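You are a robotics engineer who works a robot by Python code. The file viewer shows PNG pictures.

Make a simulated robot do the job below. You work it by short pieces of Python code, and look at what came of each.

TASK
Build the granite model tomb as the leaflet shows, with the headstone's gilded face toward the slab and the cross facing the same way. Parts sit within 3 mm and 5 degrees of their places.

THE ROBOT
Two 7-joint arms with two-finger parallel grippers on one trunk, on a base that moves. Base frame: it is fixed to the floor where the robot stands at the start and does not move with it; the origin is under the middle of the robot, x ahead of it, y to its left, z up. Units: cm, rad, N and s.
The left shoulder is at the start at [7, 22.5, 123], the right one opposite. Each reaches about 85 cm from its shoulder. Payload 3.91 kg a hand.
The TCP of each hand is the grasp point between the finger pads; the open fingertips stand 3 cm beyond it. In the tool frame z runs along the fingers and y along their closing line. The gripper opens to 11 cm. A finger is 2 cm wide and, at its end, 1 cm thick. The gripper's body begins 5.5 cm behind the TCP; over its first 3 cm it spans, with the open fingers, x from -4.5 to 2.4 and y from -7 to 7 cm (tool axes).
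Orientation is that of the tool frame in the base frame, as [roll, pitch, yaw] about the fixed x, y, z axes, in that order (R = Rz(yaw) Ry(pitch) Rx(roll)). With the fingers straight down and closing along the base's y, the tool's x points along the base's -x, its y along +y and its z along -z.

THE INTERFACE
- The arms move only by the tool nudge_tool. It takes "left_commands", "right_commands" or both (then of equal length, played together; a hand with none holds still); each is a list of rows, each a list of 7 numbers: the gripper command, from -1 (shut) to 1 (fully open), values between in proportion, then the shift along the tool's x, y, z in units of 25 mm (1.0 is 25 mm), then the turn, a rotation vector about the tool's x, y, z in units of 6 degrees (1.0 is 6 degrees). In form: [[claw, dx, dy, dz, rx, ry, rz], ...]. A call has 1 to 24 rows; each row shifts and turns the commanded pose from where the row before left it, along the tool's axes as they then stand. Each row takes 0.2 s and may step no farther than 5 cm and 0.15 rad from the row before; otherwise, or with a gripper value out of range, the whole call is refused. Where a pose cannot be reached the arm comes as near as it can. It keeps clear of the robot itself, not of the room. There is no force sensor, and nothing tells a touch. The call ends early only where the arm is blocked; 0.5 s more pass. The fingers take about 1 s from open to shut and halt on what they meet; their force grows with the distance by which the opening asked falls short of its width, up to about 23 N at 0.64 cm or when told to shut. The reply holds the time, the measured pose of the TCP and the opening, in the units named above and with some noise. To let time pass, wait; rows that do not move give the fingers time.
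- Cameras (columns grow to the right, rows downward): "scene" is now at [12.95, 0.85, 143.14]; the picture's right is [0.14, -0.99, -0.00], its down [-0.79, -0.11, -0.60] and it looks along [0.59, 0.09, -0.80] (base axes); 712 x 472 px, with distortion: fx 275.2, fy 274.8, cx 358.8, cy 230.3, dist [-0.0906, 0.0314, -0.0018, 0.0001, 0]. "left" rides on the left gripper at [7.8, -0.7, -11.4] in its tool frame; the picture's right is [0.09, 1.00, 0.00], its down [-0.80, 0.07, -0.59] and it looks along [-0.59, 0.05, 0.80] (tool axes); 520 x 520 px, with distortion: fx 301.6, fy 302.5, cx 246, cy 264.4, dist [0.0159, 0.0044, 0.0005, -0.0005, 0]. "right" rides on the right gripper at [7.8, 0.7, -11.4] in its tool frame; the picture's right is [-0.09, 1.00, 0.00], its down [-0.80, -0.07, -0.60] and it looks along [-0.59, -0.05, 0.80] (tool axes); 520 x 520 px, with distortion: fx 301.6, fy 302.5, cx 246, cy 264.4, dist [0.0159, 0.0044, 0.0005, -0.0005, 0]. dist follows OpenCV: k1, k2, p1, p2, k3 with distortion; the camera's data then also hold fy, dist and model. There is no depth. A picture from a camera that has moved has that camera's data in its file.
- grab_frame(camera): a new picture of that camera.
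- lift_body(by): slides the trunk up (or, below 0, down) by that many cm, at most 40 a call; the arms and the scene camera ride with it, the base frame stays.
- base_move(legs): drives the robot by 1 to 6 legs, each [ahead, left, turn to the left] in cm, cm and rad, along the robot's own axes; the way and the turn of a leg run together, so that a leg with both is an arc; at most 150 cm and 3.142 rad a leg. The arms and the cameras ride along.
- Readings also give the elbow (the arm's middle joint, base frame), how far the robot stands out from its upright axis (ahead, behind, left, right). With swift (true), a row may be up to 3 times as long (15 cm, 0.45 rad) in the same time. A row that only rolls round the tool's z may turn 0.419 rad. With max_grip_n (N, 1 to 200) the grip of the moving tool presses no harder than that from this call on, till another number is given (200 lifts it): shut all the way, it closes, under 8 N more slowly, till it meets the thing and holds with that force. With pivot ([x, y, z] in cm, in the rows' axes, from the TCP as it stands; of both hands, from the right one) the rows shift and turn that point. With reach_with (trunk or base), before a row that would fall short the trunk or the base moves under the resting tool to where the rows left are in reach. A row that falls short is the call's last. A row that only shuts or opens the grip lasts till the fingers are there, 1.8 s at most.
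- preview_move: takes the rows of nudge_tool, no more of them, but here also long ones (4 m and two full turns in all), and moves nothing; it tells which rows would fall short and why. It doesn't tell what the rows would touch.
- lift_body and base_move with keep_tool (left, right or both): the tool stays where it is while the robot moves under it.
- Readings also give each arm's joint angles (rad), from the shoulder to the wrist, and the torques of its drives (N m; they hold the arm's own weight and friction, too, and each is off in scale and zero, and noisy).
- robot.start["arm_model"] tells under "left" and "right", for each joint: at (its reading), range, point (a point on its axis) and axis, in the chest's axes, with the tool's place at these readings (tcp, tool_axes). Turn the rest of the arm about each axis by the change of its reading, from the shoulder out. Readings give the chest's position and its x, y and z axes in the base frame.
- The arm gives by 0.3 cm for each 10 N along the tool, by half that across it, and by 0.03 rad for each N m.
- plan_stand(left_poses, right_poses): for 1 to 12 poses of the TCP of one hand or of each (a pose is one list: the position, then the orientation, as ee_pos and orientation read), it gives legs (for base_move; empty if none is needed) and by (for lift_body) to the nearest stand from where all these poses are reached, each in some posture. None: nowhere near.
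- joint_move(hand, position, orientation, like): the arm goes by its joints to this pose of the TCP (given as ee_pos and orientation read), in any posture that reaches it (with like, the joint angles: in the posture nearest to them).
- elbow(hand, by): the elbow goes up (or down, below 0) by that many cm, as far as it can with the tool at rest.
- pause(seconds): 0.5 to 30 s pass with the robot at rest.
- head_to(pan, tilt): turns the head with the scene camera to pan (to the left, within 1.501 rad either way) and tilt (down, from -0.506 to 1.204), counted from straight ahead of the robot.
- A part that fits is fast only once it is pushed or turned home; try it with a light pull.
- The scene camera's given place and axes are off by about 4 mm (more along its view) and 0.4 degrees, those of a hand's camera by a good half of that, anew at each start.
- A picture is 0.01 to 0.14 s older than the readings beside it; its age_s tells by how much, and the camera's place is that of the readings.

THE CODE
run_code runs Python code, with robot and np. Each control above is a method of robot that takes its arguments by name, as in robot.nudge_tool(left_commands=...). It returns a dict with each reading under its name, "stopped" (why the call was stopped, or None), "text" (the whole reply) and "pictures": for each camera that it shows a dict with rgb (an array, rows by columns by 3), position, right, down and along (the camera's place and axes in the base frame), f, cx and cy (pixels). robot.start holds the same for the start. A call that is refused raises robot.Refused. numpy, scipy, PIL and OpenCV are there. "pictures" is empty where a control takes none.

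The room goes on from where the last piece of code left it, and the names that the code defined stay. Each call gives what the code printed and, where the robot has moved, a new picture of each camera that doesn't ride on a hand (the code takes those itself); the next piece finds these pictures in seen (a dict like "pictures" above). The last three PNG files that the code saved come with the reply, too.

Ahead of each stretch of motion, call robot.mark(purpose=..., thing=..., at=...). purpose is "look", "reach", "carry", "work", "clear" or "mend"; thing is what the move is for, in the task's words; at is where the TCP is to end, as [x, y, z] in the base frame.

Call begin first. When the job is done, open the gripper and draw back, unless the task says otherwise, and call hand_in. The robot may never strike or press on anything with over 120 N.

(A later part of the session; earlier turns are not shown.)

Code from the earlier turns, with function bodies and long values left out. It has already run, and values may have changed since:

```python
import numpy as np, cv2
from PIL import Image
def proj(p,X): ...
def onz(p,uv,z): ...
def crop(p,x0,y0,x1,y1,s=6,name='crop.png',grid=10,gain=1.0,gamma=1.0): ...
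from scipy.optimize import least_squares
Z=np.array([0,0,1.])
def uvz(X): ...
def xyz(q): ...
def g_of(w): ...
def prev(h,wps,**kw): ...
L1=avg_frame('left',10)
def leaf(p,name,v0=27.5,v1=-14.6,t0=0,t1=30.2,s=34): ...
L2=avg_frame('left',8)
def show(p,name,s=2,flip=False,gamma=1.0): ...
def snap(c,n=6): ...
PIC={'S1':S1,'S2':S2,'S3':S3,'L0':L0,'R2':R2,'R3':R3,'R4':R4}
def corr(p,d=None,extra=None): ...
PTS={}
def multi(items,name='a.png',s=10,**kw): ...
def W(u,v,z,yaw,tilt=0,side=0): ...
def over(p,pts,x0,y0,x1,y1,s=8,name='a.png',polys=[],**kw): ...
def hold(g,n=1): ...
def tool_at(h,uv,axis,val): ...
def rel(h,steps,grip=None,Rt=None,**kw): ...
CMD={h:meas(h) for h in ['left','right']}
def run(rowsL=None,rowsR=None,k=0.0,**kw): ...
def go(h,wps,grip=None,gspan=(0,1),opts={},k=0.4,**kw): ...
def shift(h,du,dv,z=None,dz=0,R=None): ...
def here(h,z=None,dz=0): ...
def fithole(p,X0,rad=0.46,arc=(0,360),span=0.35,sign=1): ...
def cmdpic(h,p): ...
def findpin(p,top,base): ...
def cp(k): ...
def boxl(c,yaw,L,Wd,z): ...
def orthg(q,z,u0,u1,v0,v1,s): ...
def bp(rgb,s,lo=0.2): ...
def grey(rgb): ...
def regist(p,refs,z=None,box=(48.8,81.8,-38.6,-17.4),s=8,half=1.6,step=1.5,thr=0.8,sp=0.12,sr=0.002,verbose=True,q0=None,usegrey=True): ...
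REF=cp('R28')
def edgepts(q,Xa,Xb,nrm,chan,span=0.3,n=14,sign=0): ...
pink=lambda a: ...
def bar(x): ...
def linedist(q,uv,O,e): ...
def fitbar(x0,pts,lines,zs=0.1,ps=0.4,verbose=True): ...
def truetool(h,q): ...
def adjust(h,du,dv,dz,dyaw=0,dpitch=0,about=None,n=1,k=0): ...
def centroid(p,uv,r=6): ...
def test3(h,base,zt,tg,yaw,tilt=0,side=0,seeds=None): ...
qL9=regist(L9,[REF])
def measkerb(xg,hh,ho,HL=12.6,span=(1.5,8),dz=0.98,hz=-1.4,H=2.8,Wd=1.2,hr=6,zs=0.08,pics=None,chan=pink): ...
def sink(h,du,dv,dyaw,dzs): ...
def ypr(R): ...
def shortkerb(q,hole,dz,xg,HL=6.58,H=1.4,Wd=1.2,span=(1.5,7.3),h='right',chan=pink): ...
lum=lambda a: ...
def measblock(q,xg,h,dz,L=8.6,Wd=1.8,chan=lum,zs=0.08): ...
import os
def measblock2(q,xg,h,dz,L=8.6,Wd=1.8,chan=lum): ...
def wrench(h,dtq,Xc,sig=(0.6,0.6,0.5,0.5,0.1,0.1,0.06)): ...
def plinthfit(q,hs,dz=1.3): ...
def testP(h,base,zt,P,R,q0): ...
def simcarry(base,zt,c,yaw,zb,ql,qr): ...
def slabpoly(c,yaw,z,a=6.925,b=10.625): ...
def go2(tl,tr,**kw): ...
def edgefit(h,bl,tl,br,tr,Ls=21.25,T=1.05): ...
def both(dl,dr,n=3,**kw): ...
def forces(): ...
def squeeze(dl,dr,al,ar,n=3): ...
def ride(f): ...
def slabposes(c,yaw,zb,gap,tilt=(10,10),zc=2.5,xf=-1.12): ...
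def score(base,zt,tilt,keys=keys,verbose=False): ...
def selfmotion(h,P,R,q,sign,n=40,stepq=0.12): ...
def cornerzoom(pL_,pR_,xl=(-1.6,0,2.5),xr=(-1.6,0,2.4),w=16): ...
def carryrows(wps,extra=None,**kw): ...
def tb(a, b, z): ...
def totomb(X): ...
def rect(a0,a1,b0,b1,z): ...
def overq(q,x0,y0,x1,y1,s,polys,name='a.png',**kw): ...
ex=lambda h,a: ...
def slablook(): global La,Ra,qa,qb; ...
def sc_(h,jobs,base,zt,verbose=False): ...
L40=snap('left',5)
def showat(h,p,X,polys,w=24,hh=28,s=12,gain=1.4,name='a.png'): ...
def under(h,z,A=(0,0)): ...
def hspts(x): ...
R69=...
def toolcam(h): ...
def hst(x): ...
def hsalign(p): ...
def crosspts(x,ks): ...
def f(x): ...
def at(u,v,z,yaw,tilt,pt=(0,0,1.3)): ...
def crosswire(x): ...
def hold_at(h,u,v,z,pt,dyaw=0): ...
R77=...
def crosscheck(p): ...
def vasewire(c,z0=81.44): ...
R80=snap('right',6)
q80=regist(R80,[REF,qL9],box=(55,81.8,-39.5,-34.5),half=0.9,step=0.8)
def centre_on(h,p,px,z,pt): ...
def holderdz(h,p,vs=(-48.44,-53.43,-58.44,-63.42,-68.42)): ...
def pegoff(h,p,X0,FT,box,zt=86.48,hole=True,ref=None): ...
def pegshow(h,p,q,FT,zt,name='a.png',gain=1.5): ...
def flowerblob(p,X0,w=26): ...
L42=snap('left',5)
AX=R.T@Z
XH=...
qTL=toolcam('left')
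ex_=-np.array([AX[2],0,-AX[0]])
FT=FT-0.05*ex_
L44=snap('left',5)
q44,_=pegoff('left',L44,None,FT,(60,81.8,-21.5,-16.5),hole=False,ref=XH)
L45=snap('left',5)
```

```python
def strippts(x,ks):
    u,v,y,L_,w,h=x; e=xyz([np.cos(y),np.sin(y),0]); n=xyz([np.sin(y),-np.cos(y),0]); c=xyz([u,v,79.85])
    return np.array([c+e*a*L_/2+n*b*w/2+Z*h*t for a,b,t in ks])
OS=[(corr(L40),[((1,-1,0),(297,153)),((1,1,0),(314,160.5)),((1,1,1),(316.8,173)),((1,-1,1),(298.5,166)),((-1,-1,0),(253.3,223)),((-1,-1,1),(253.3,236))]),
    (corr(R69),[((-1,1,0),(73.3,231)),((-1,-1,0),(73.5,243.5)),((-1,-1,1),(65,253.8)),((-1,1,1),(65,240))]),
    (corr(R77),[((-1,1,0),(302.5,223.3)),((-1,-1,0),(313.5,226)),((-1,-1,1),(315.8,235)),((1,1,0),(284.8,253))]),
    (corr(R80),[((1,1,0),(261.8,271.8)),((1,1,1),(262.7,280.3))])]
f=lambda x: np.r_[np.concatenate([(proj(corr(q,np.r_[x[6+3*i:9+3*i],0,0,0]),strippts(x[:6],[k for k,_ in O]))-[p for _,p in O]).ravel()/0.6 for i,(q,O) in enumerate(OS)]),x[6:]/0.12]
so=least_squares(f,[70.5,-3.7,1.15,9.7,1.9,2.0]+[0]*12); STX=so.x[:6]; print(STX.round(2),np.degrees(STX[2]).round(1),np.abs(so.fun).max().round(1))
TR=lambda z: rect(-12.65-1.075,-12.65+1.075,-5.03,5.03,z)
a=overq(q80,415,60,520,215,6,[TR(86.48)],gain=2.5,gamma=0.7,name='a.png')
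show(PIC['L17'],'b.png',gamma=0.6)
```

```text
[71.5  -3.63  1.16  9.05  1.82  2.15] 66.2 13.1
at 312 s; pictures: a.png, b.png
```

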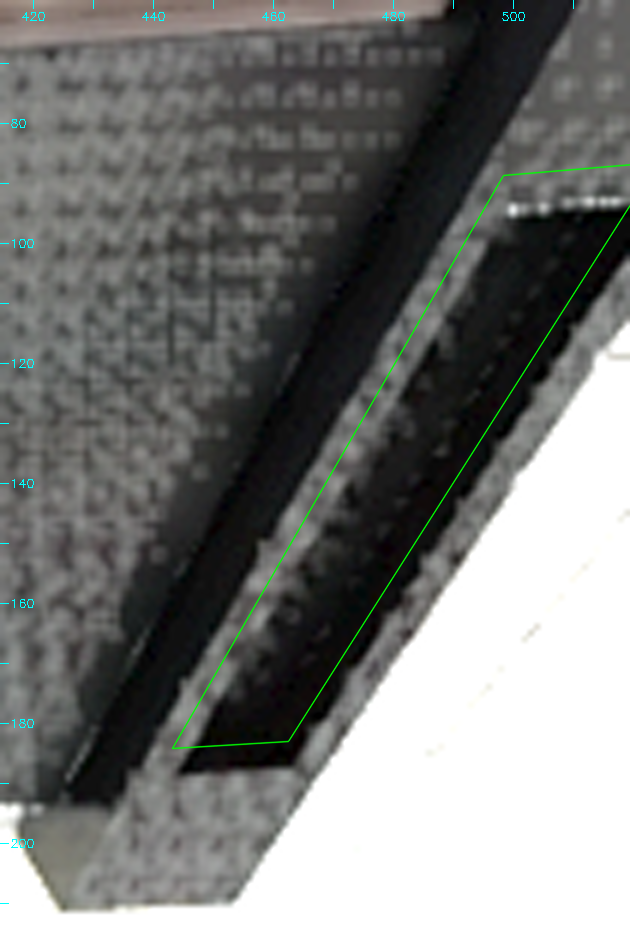

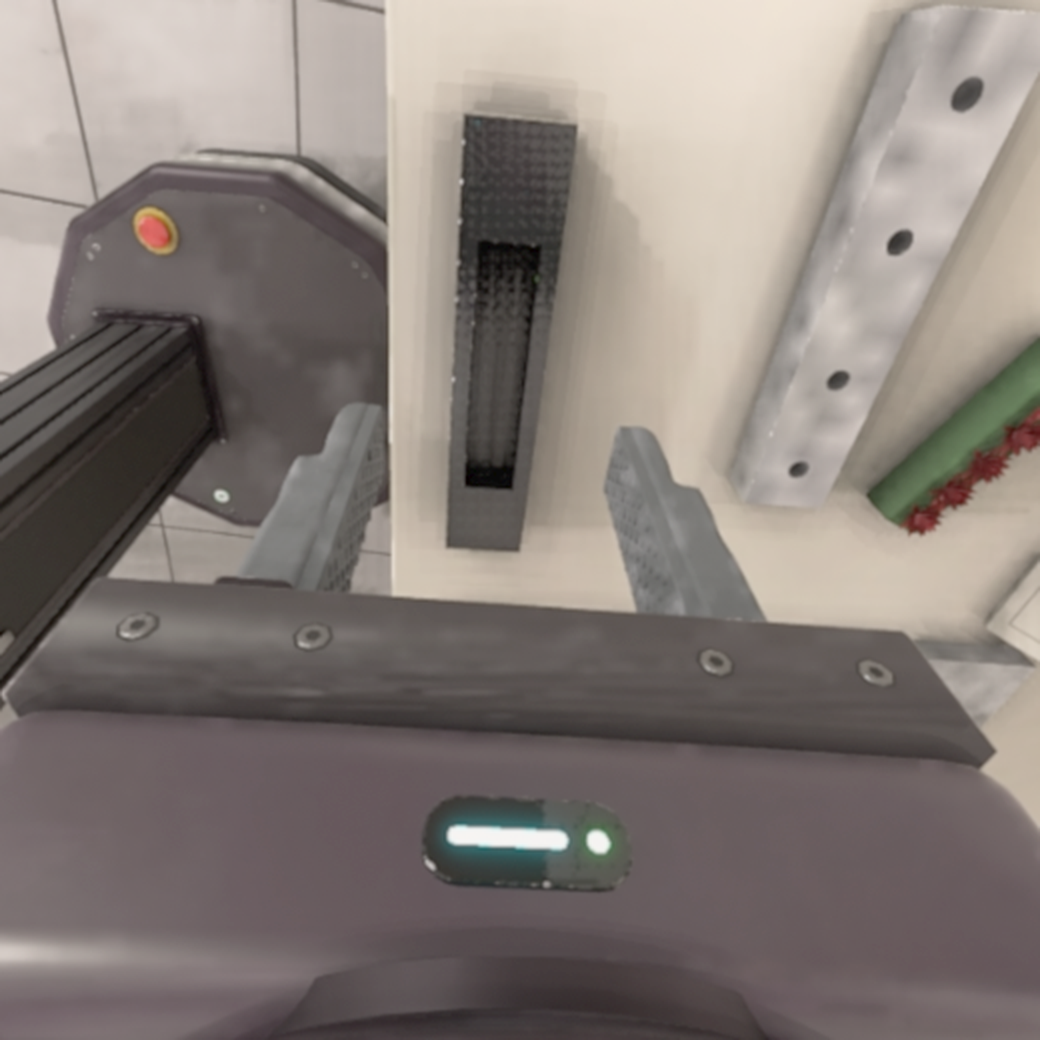

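```python
OS[2]=(OS[2][0],OS[2][1][:3])
so=least_squares(f,[70.5,-3.7,1.15,9.7,1.9,2.0]+[0]*12); STX=so.x[:6]; print(STX.round(2),np.degrees(STX[2]).round(1),np.abs(so.fun).max().round(1))
crop(PIC['L17'],220,215,270,255,16,'a.png',grid=5,gain=2.2,gamma=0.7)
q=corr(PIC['L17']); B_=onz(q,[(244,244)],82.05)[0]
for d in(1.0,1.2,1.4,1.6,1.8): print(d,proj(q,B_-Z*d).round(1))
```

```text
[71.62 -3.67  1.15  9.55  1.85  2.09] 66.1 1.9
1.0 [[244.1 238.2]]
1.2 [[244.1 237.1]]
1.4 [[244.1 236. ]]
1.6 [[244.1 234.9]]
1.8 [[244.1 233.8]]
at 312 s; pictures: a.png
```

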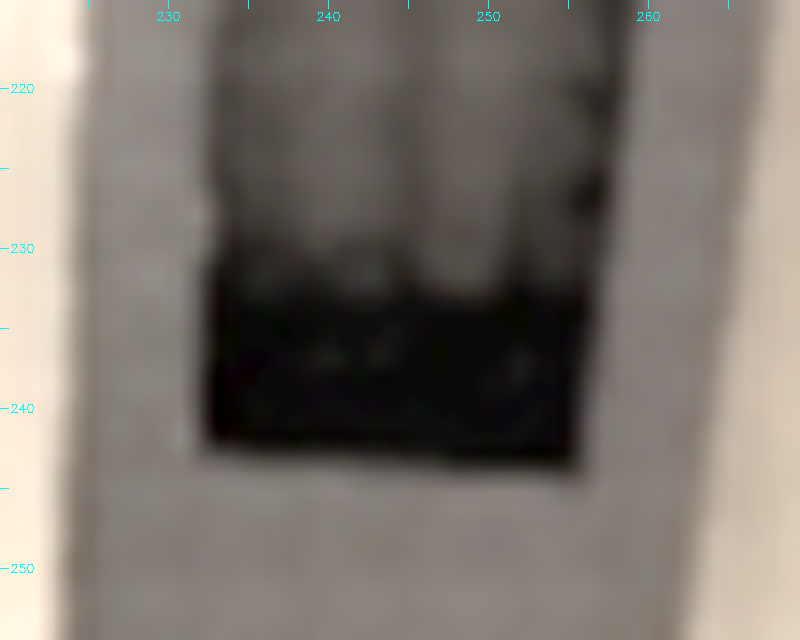

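```python
robot.mark(purpose='clear',thing='left vase',at=xyz([77.5,-18.5,95]).round(1).tolist())
r=rel('left',[(0,0,0.3),(0,0,0.1),(0,0,0)],grip=g_of(3.8))
robot.mark(purpose='reach',thing='flower strip',at=xyz([71.6,-3.7,84.2]).round(1).tolist())
wp=[shift('left',0,1.7,dz=4.2),W(74,-11,94,-103,10),W(71.6,-3.55,91,-113.9,0),W(71.6,-3.55,87.5,-113.9,0)]
t=prev('left',wp,blend=2.2)['text']
if 'every row' in t:
    r=go('left',wp,grip=g_of(3.6),blend=2.2,acc=1.2)
    L46=snap('left',6); PIC['L46']=L46
    def stripwire(x): return [strippts(x,[(1,1,t_),(1,-1,t_),(-1,-1,t_),(-1,1,t_)]) for t_ in(0,1)]
    pc=cmdpic('left',L46); a=crop(L46,215,85,285,290,5,'a.png',gain=1.5,gamma=0.8); b=over(pc,[],215,85,285,290,5,'a.png',polys=stripwire(STX),gain=1.5,gamma=0.8); Image.fromarray(np.hstack([a,b])).save('a.png')
    S18=snap('scene',5); c=proj(corr(S18),xyz([77.9,-28,93]))[0]; multi([(S18,c[0],c[1],40,36)],'c.png',s=11,gain=1.4)
```

```text
left cmd [ 77.94 -21.33  90.48] [-89.97   0.02 -20.04] meas-cmd [-0.09 -0.03  0.06] [ 0.13 -0.07  0.01] open 3.78 q [1.37, 0.28, -2.04, 0.78, -0.86, 0.52, 0.57] tq [21.8, 0.2, 5.2, -2.0, 0.1, 0.5, 0.3] t 313.1
9 every row is in reach
left cmd [71.6  -3.55 87.5 ] [-113.9   -0.     0. ] meas-cmd [-0.21 -0.03  0.05] [-0.09  0.15 -0.02] open 3.57 q [1.42, 0.56, -2.2, 1.02, -0.88, 0.23, 0.06] tq [19.3, 1.8, 5.0, -1.1, -0.1, 0.0, 0.2] t 315.4
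at 315 s; pictures: scene, a.png, c.png
```

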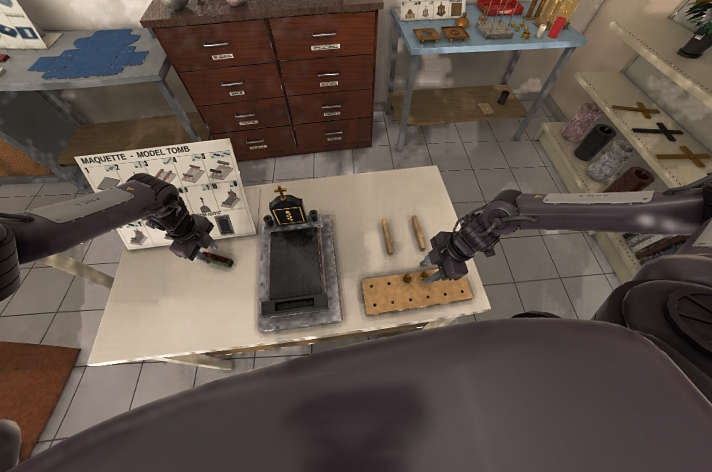

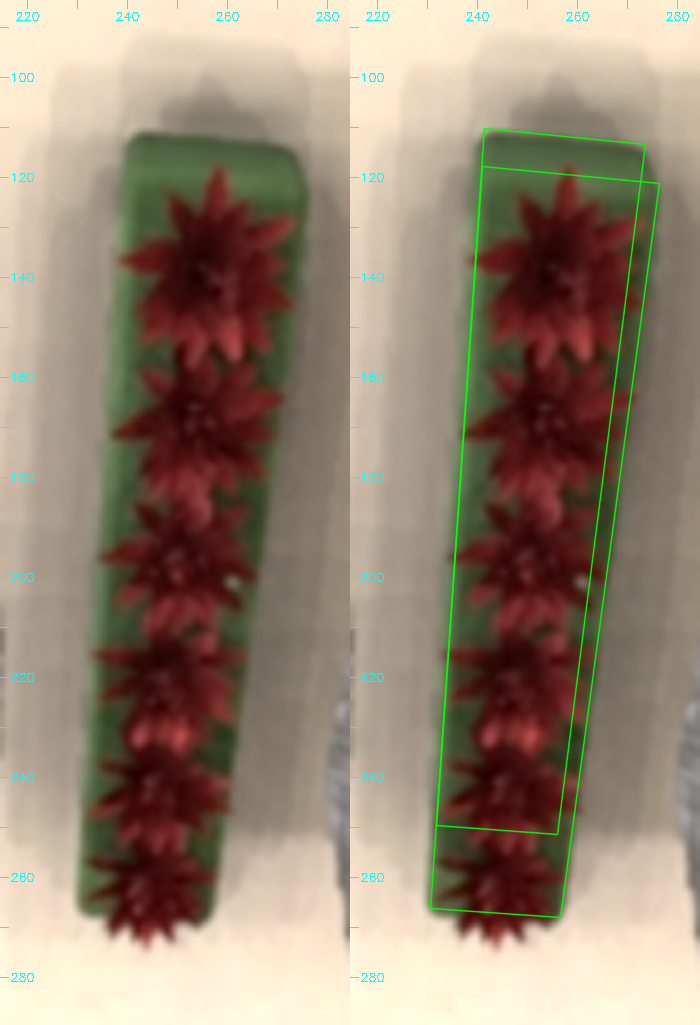

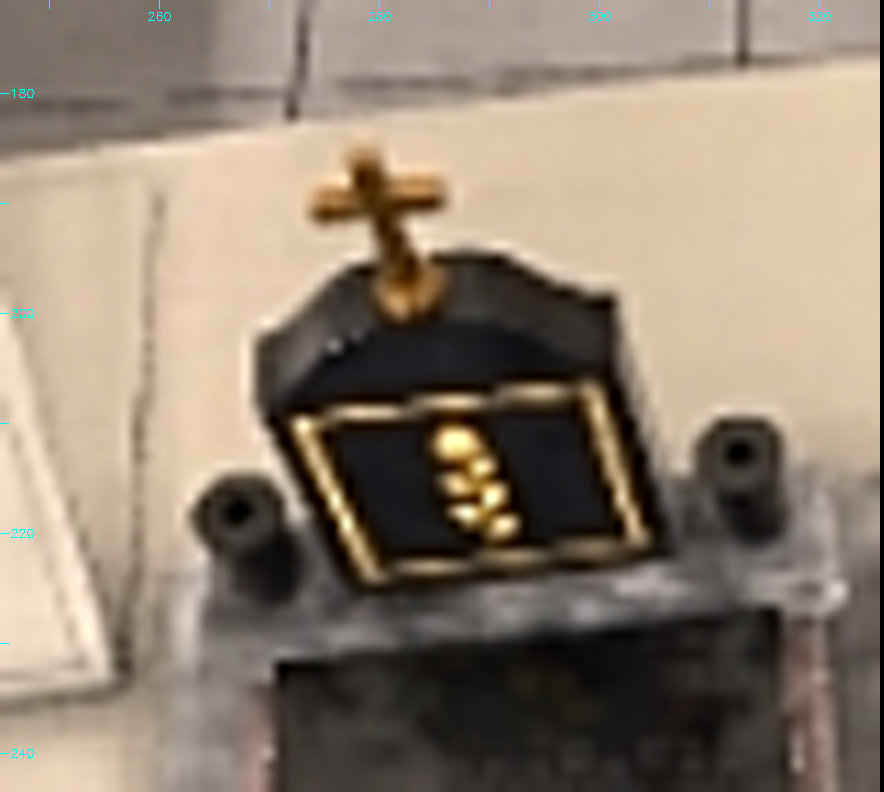

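```python
r=go('left',[W(71.57,-3.72,86.2,-113.9,0),W(71.57,-3.72,84.1,-113.9,0)],grip=g_of(3.0),vmax=1.5,acc=0.7,k=0,blend=0.5)
r=run(rowsL=hold(-1))
L47=snap('left',6); PIC['L47']=L47
multi([(L47,256,140,30,26),(L47,243,280,30,26)],'a.png',s=12,gain=1.7,gamma=0.8,grid=5); show(L47,'b.png')
```

```text
left cmd [71.57 -3.72 84.1 ] [-113.9   -0.     0. ] meas-cmd [-0.06  0.19 -0.01] [-0.04 -0.06 -0.04] open 2.96 q [1.33, 0.48, -2.21, 0.88, -0.83, 0.26, 0.04] tq [19.1, 1.1, 4.2, -2.2, -0.1, 0.3, 0.2] t 317.1
left cmd [71.57 -3.72 84.1 ] [-113.9   -0.     0. ] meas-cmd [-0.07  0.16 -0.03] [-0.05 -0.1  -0.11] open 1.92 q [1.33, 0.48, -2.21, 0.87, -0.83, 0.27, 0.04] tq [18.6, 2.1, 3.9, -2.1, -0.2, 0.1, 0.2] t 317.7
at 318 s; pictures: scene, a.png, b.png
```

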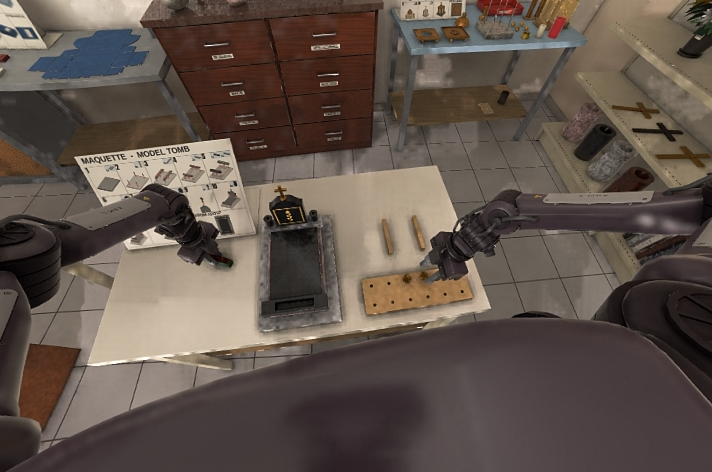

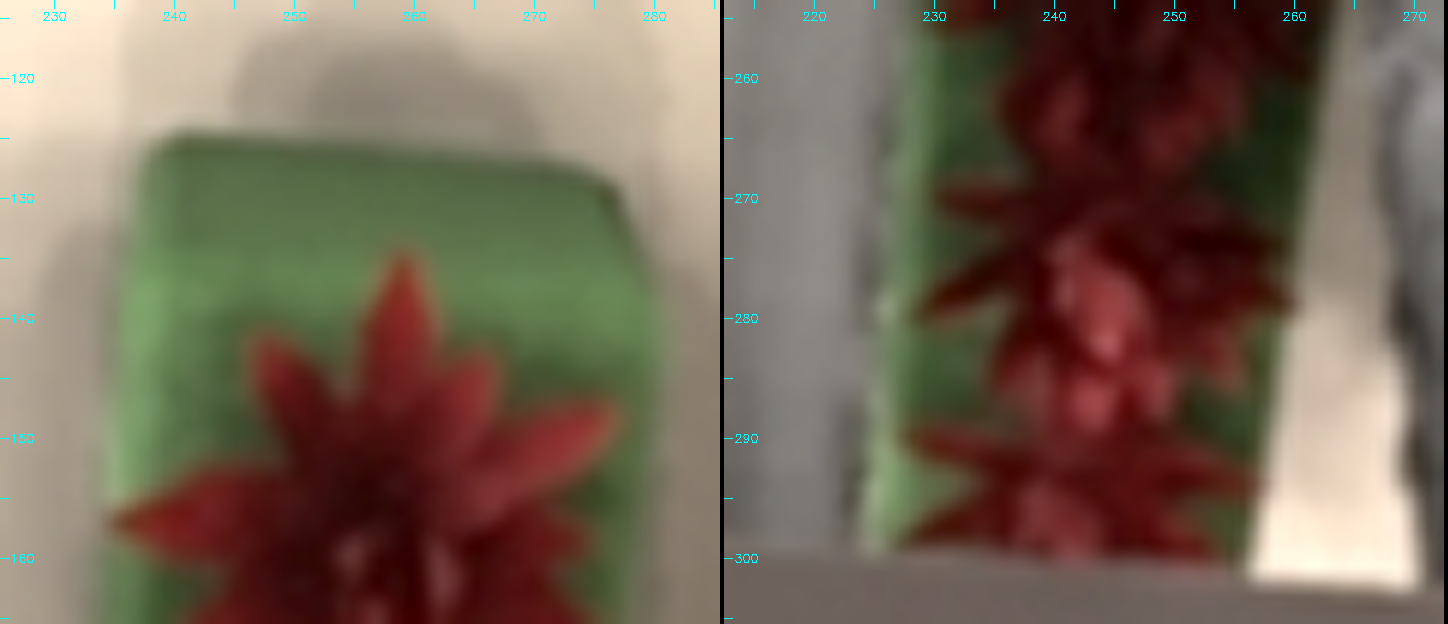

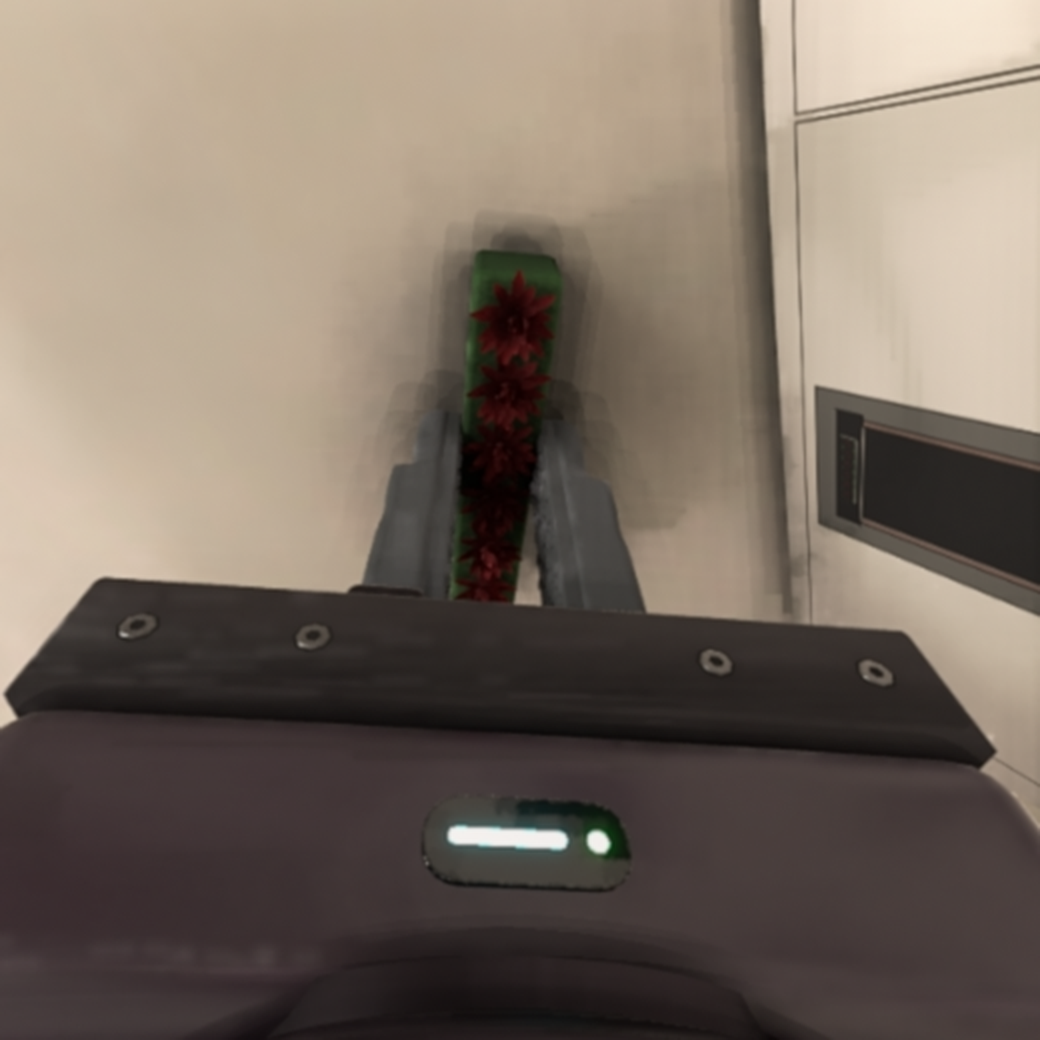

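```python
e0=tool_at('left',(257.6,125.7),2,4.1); print('near end',e0.round(2))
m1=(tool_at('left',(235.5,140),2,2.35)+tool_at('left',(280.5,140),2,2.35))/2; m2=(tool_at('left',(224,298),2,2.35)+tool_at('left',(256.5,300),2,2.35))/2
print(m1.round(2),m2.round(2),'yaw in hand',np.degrees(np.arctan2(m1[1]-m2[1],m1[0]-m2[0])).round(2))
pc=cmdpic('left',L46); print('ends in hover',uvz(onz(corr(pc),[(257,111.8)],79.95)[0]).round(2),uvz(onz(corr(pc),[(243.5,268.8)],81.85)[0]).round(2))
robot.mark(purpose='carry',thing='flower strip',at=xyz([52.68,-28,89.6]).round(1).tolist())
wp=[here('left',dz=6),W(65,-11,93,-106,0),W(52.68,-27.9,93.8,-90.3,0),W(52.68,-27.9,92.2,-90.3,0)]
t=prev('left',wp)['text']
if 'every row' in t:
    r=go('left',wp,acc=1.1,vmax=3.5)
    L48=snap('left',6); PIC['L48']=L48; show(L48,'b.png',gamma=0.7); crop(L48,205,30,315,200,6,'a.png',gain=2.0,gamma=0.7,grid=5)
```

```text
near end [4.72 0.03 4.1 ]
[4.51 0.02 2.35] [-4.9  -0.03  2.35] yaw in hand 0.32
ends in hover [73.66  1.15 79.95] [70.54 -5.97 81.85]
12 every row is in reach
left cmd [ 52.68 -27.9   92.2 ] [-90.3  -0.    0. ] meas-cmd [0.17 0.13 0.18] [ 0.08 -0.2   0.05] open 1.92 q [1.36, 0.52, -1.96, 1.9, -1.16, -0.33, 1.24] tq [14.9, 0.9, 6.8, 3.0, -0.1, 0.1, 0.2] t 320.9
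at 321 s; pictures: scene, b.png, a.png
```

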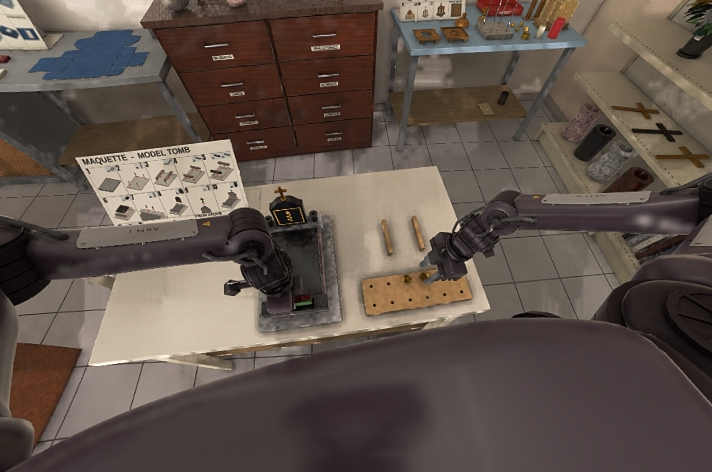

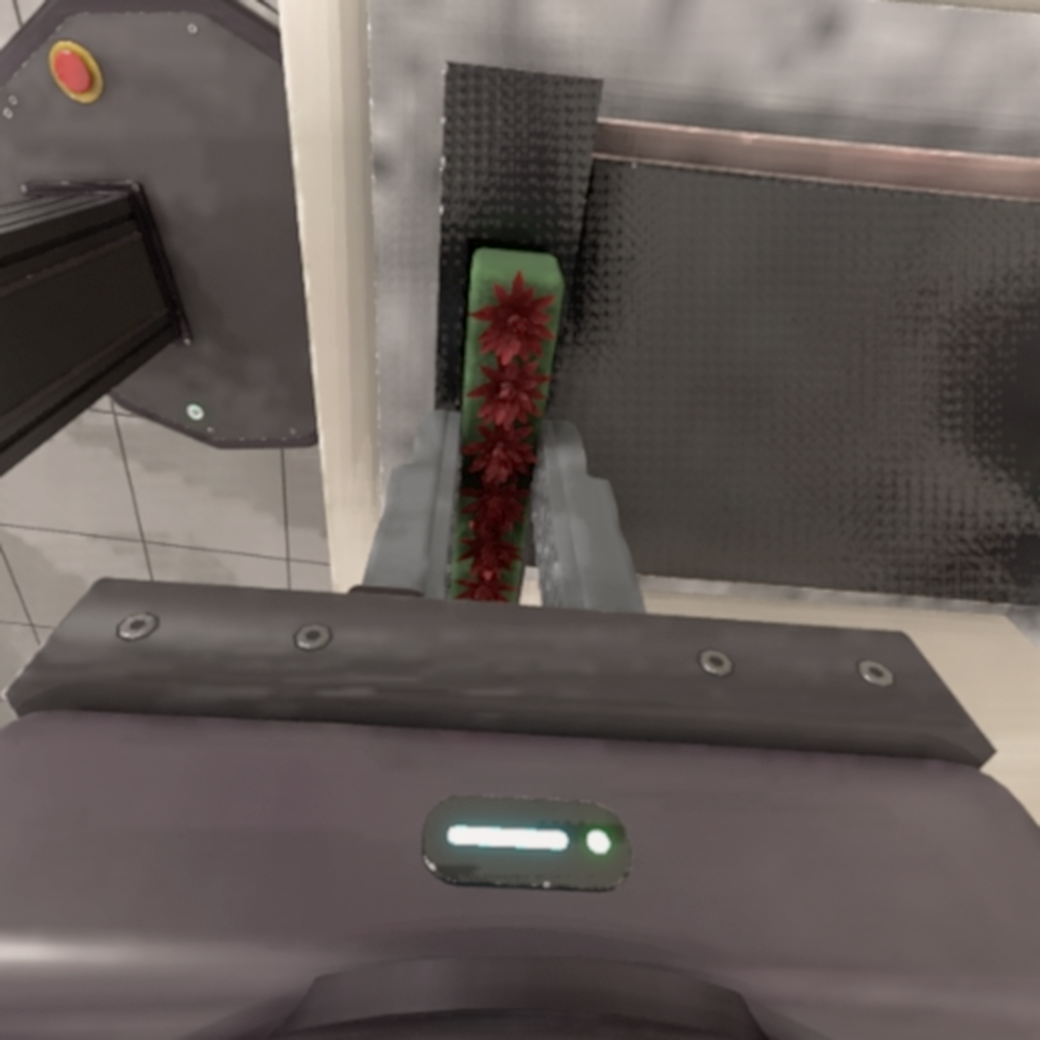

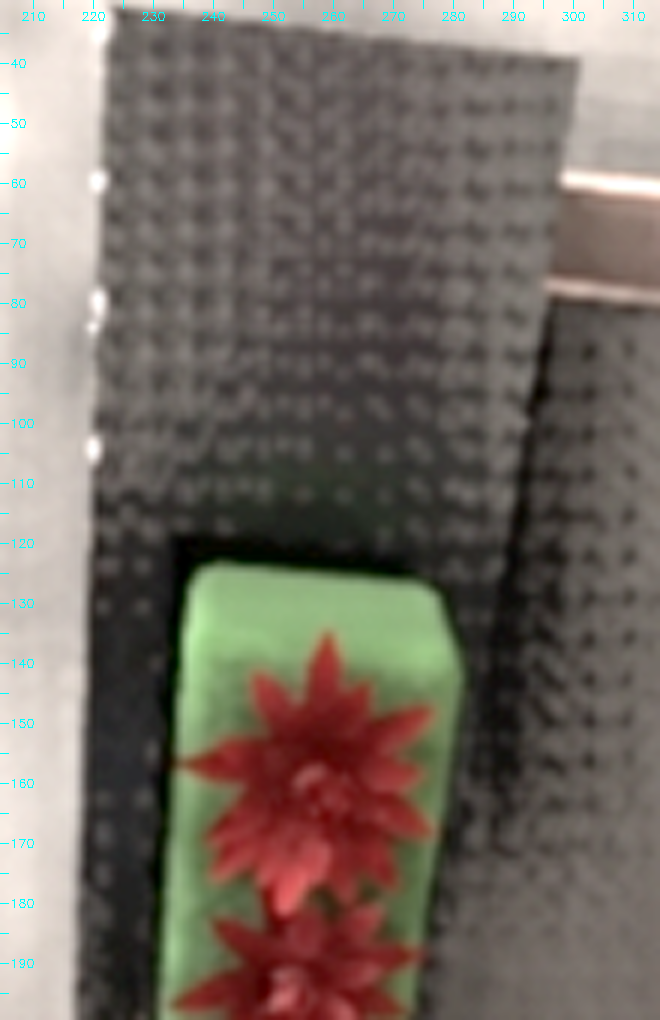

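```python
def troughalign(p,corner,endL,endR,sideL):
    q=regist(p,[REF,qL9],box=(48.8,66,-21.5,-16.5),half=0.9,step=0.7); P,R=truetool('left',q)
    A_=uvz(onz(q,[endL,endR,sideL,corner],86.48)); print(A_.round(2),'planter width',np.linalg.norm(A_[0]-A_[1]).round(2))
    yawP=np.degrees(np.arctan2(*(A_[0]-A_[2])[[1,0]]))
    a=uvz(P+R@[4.79,0.025,4.2]); b=uvz(P+R@[-4.97,-0.03,4.2]); print('strip ends',a.round(2),b.round(2),'yaw',np.degrees(np.arctan2(*(a-b)[[1,0]])).round(2),'planter yaw',yawP.round(2))
    e=np.array([np.cos(np.radians(yawP)),np.sin(np.radians(yawP))]); c=(A_[0]+A_[1])[:2]/2-8.5*e; print('planter centre',c.round(2),'shift',(c-(a+b)[:2]/2).round(2))
    return q
q48=troughalign(L48,(233,118.6),(223.2,30.4),(301.2,39),(217.3,198))
print(totomb(PTS['NL']).round(2),totomb(PTS['NR']).round(2))
```

```text
few matches 0
[[ 50.96 -19.25  86.48]
 [ 54.56 -19.26  86.48]
 [ 50.91 -27.39  86.48]
 [ 51.62 -22.84  86.48]] planter width 3.6
strip ends [ 52.86 -22.62  88.29] [ 52.77 -32.38  88.26] yaw 89.49 planter yaw 89.64
planter centre [ 52.71 -27.75] shift [-0.1  -0.25]
[-12.62   6.61  81.45] [-12.6   -6.59  81.45]
at 321 s; pictures: none, as the robot has not moved
```

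```python
r=adjust('left',-0.1,-0.35,-1.5,dyaw=0.12,n=3)
L49=snap('left',6); PIC['L49']=L49; crop(L49,205,30,315,200,6,'a.png',gain=2.0,gamma=0.7,grid=5)
```

```text
left cmd [ 52.65 -28.2   90.77] [-90.15  -0.08   0.02] meas-cmd [-0.05  0.14  0.05] [-0.16  0.1   0.17] open 1.92 q [1.34, 0.49, -2.0, 1.87, -1.11, -0.35, 1.23] tq [13.7, -0.1, 6.7, 2.9, -0.0, 0.4, 0.2] t 321.8
at 322 s; pictures: scene, a.png
```

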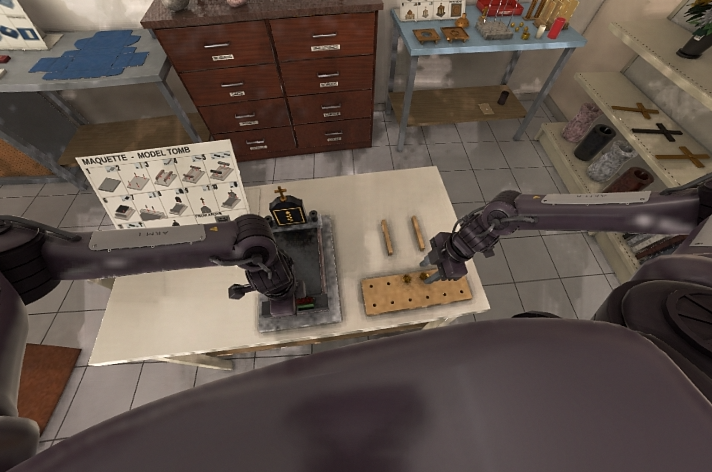

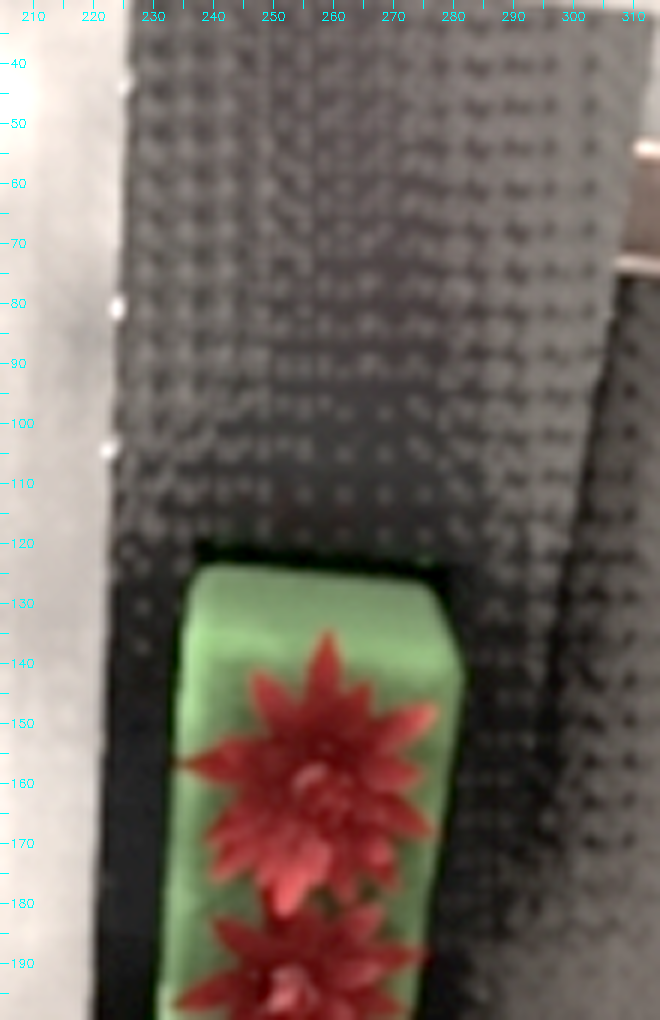

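```python
pc=cmdpic('left',L49); q=corr(pc); P,R=CMD['left']
print(uvz(onz(q,[(236.5,119.6),(279.5,123.5),(226.3,35),(312.5,42),(219.3,198),(307,73)],86.48-0.05)).round(2))
print('strip',uvz(P+R@[4.79,0.025,4.2]).round(2),uvz(P+R@[-4.97,-0.03,4.2]).round(2))
crop(L49,215,105,310,150,14,'a.png',gain=4.0,gamma=0.8,grid=5)
```

```text
[[ 51.66 -23.35  86.43]
 [ 53.74 -23.34  86.43]
 [ 51.03 -20.2   86.43]
 [ 54.64 -20.13  86.43]
 [ 50.96 -27.43  86.43]
 [ 54.64 -21.22  86.43]]
strip [ 52.68 -23.41  86.57] [ 52.6  -33.17  86.57]
at 322 s; pictures: a.png
```

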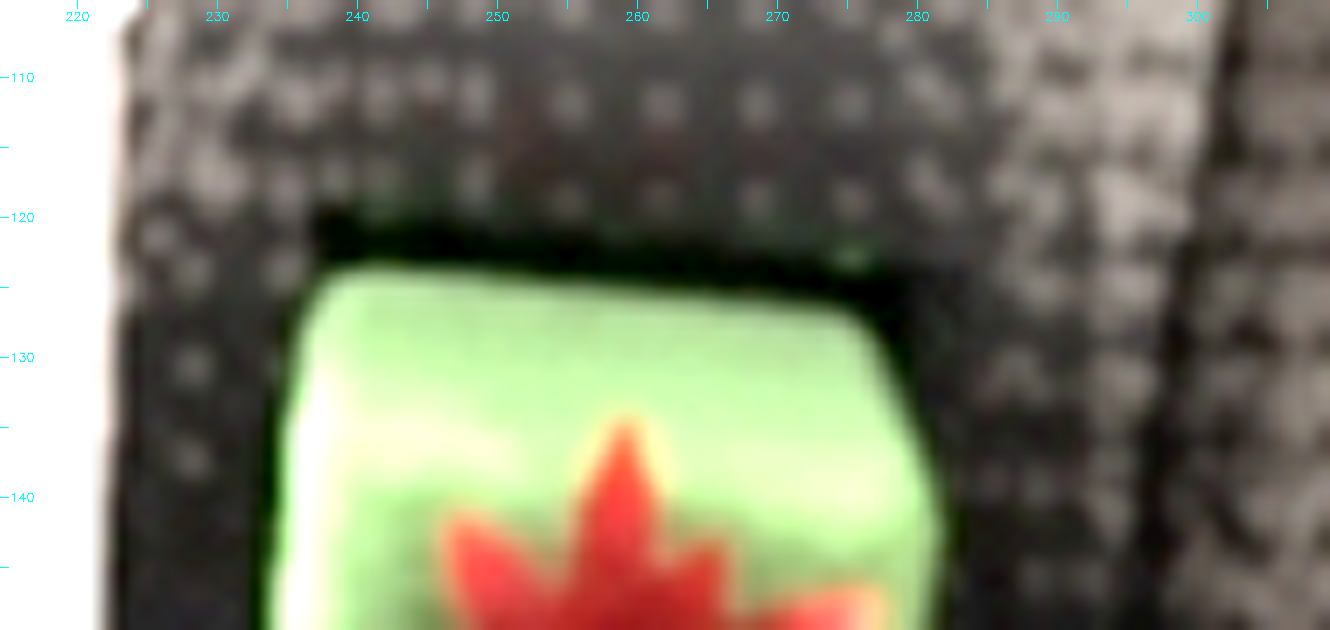

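```python
r=sink('left',0.11,-0.07,0,[0.0,0.2,0.45,0.7,1.0,1.25])
L50=snap('left',5); crop(L50,205,90,315,300,5,'a.png',gain=2.2,gamma=0.7,grid=5)
S19=snap('scene',4); crop(S19,250,270,350,335,11,'b.png',gain=1.8)
```

```text
left cmd [ 52.76 -28.27  89.52] [-90.15  -0.08   0.02] meas-cmd [-0.1   0.2   0.46] [-0.15  0.07  0.11] open 1.92 q [1.32, 0.48, -2.0, 1.84, -1.09, -0.36, 1.21] tq [11.8, -1.0, 5.3, 1.4, 0.5, 0.4, 0.2] t 323.3
at 323 s; pictures: scene, a.png, b.png
```

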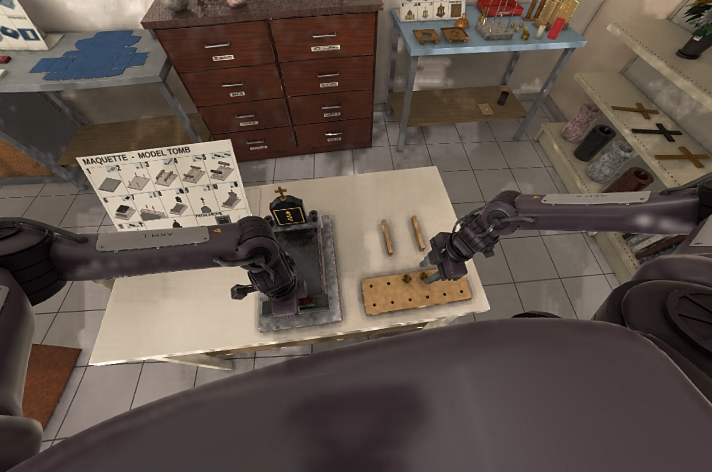

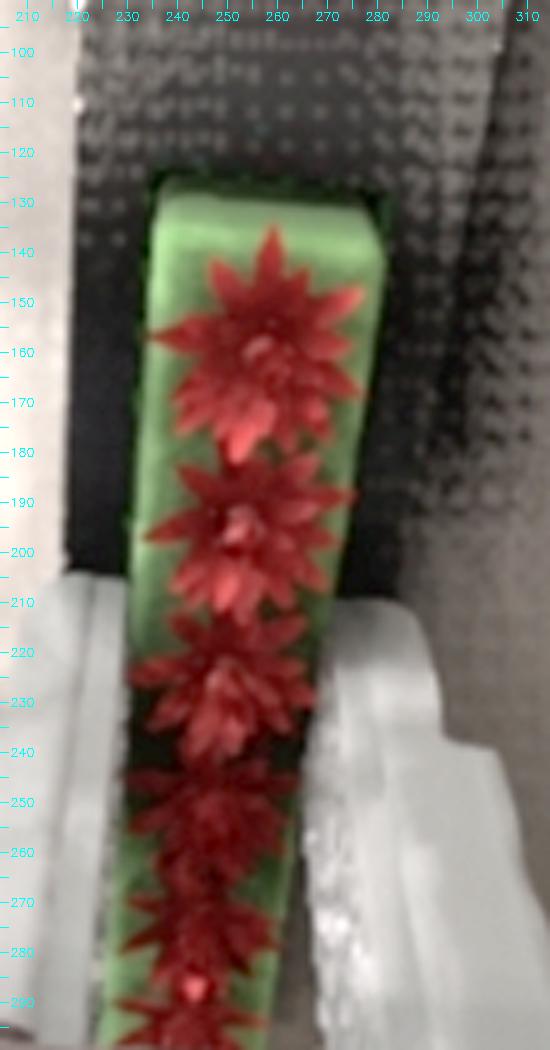

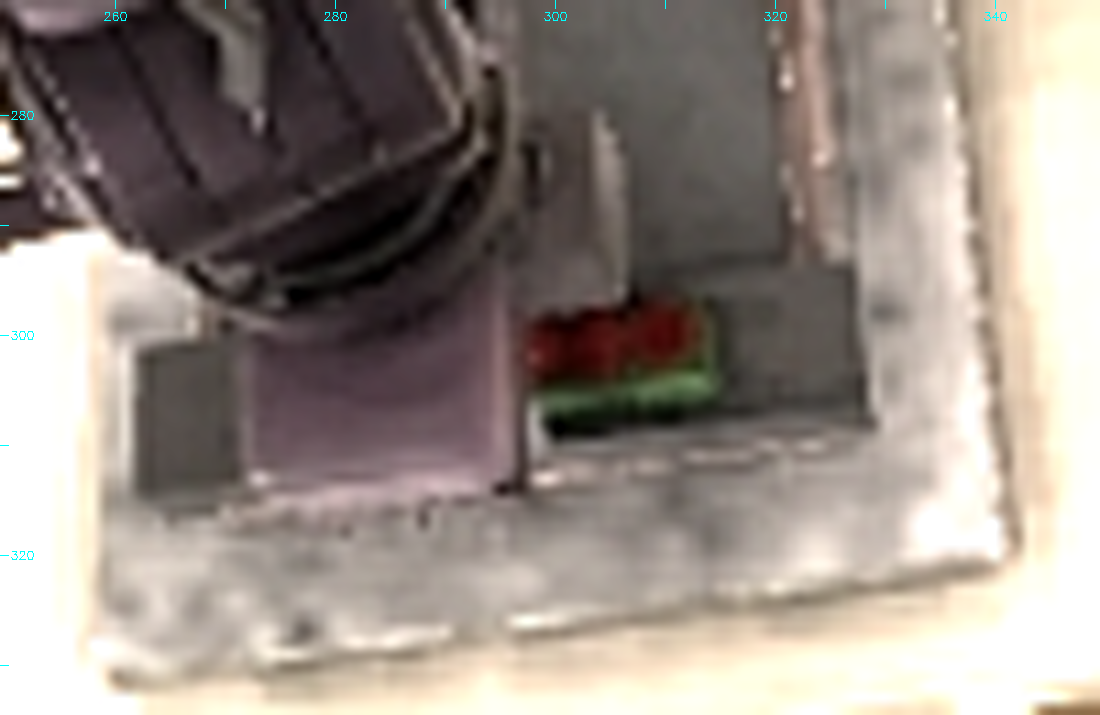

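```python
robot.mark(purpose='clear',thing='flower strip',at=xyz([53,-29,93]).round(1).tolist())
r=rel('left',[(0,0,0.45),(0,0,0.1),(0,0,0)],grip=g_of(3.4))
L51=snap('left',5); PIC['L51']=L51
Image.fromarray(np.hstack([crop(L50,205,90,315,305,5,'a.png',gain=2.2,gamma=0.7,grid=5),crop(L51,205,90,315,305,5,'a.png',gain=2.2,gamma=0.7,grid=5)])).save('a.png')
```

```text
left cmd [ 52.76 -28.27  90.07] [-90.15  -0.08   0.02] meas-cmd [-0.1   0.09 -0.03] [-0.2   0.    0.17] open 3.4 q [1.32, 0.48, -2.0, 1.84, -1.1, -0.35, 1.22] tq [14.1, 0.4, 5.8, 2.3, -0.1, 0.2, 0.0] t 324.7
at 325 s; pictures: scene, a.png
```

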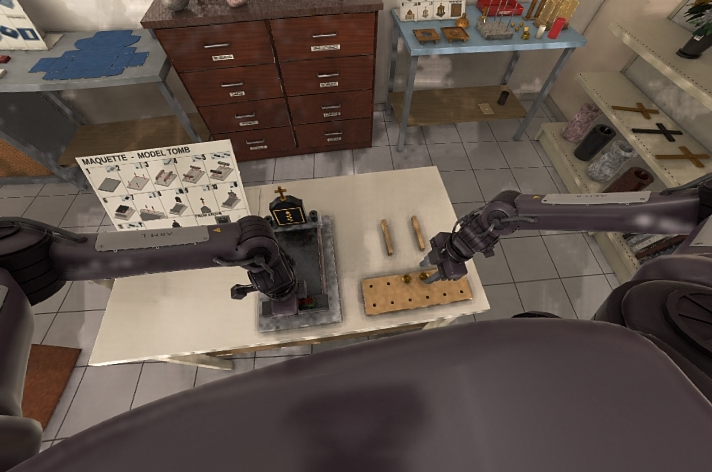

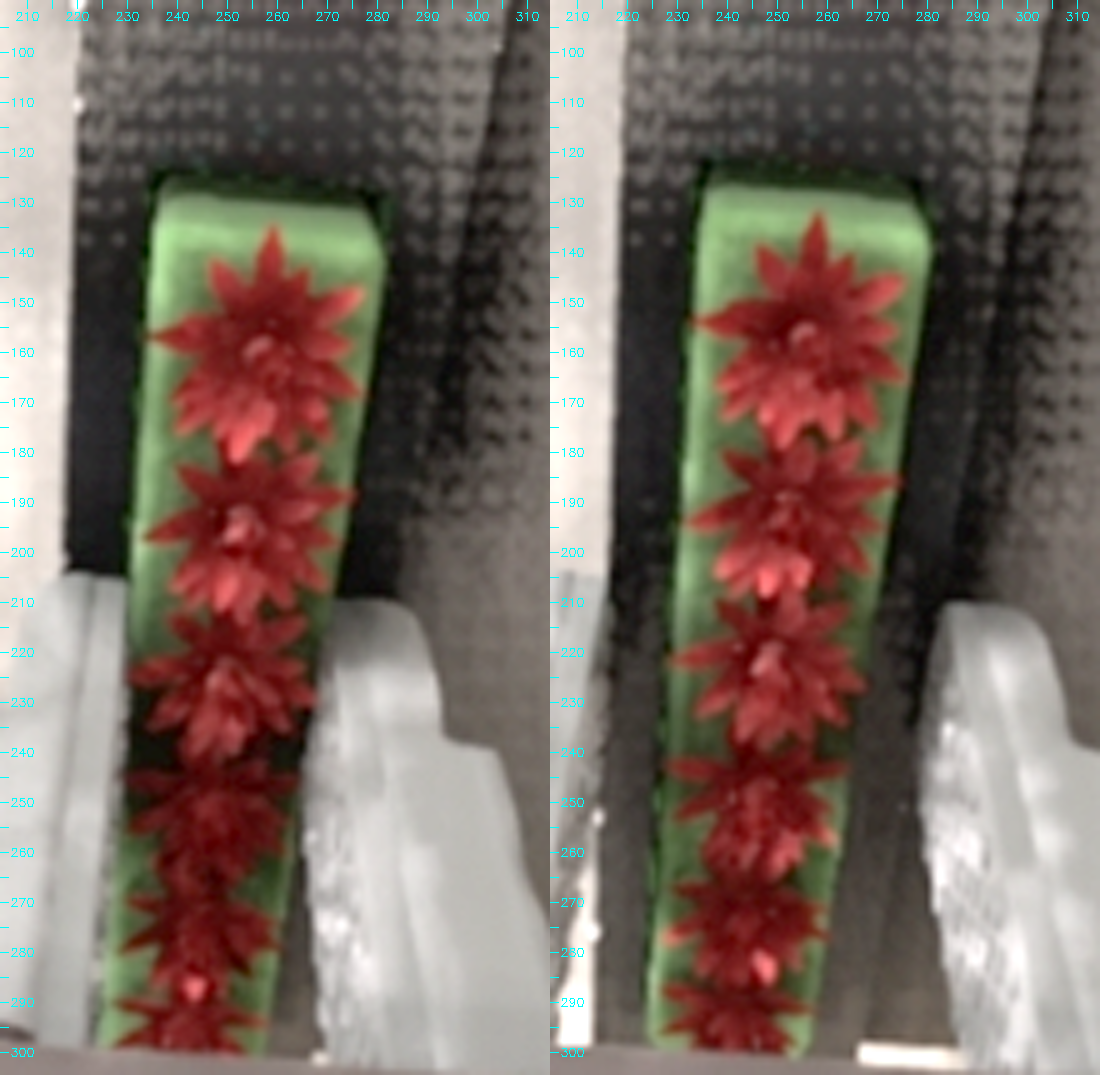

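```python
ims=[]
for p in (corr(L40),corr(L1) if 'cam' in L1 else L1,corr(L2) if 'cam' in L2 else L2):
    leaf(p,'t.png',v0=19,v1=3,t0=0,t1=10,s=48); ims.append(np.array(Image.open('t.png')))
os.remove('t.png')
Image.fromarray((255*(np.vstack([np.hstack(ims[:2])])/255.)**0.6).astype(np.uint8)).save('a.png')
a=crop(L40,420,0,520,130,10,'b.png',gain=1.5,gamma=0.6,grid=0); Image.fromarray(a[::-1,::-1]).rotate(-60,expand=True,resample=Image.BICUBIC).save('b.png')
```

```text
at 325 s; pictures: a.png, b.png
```

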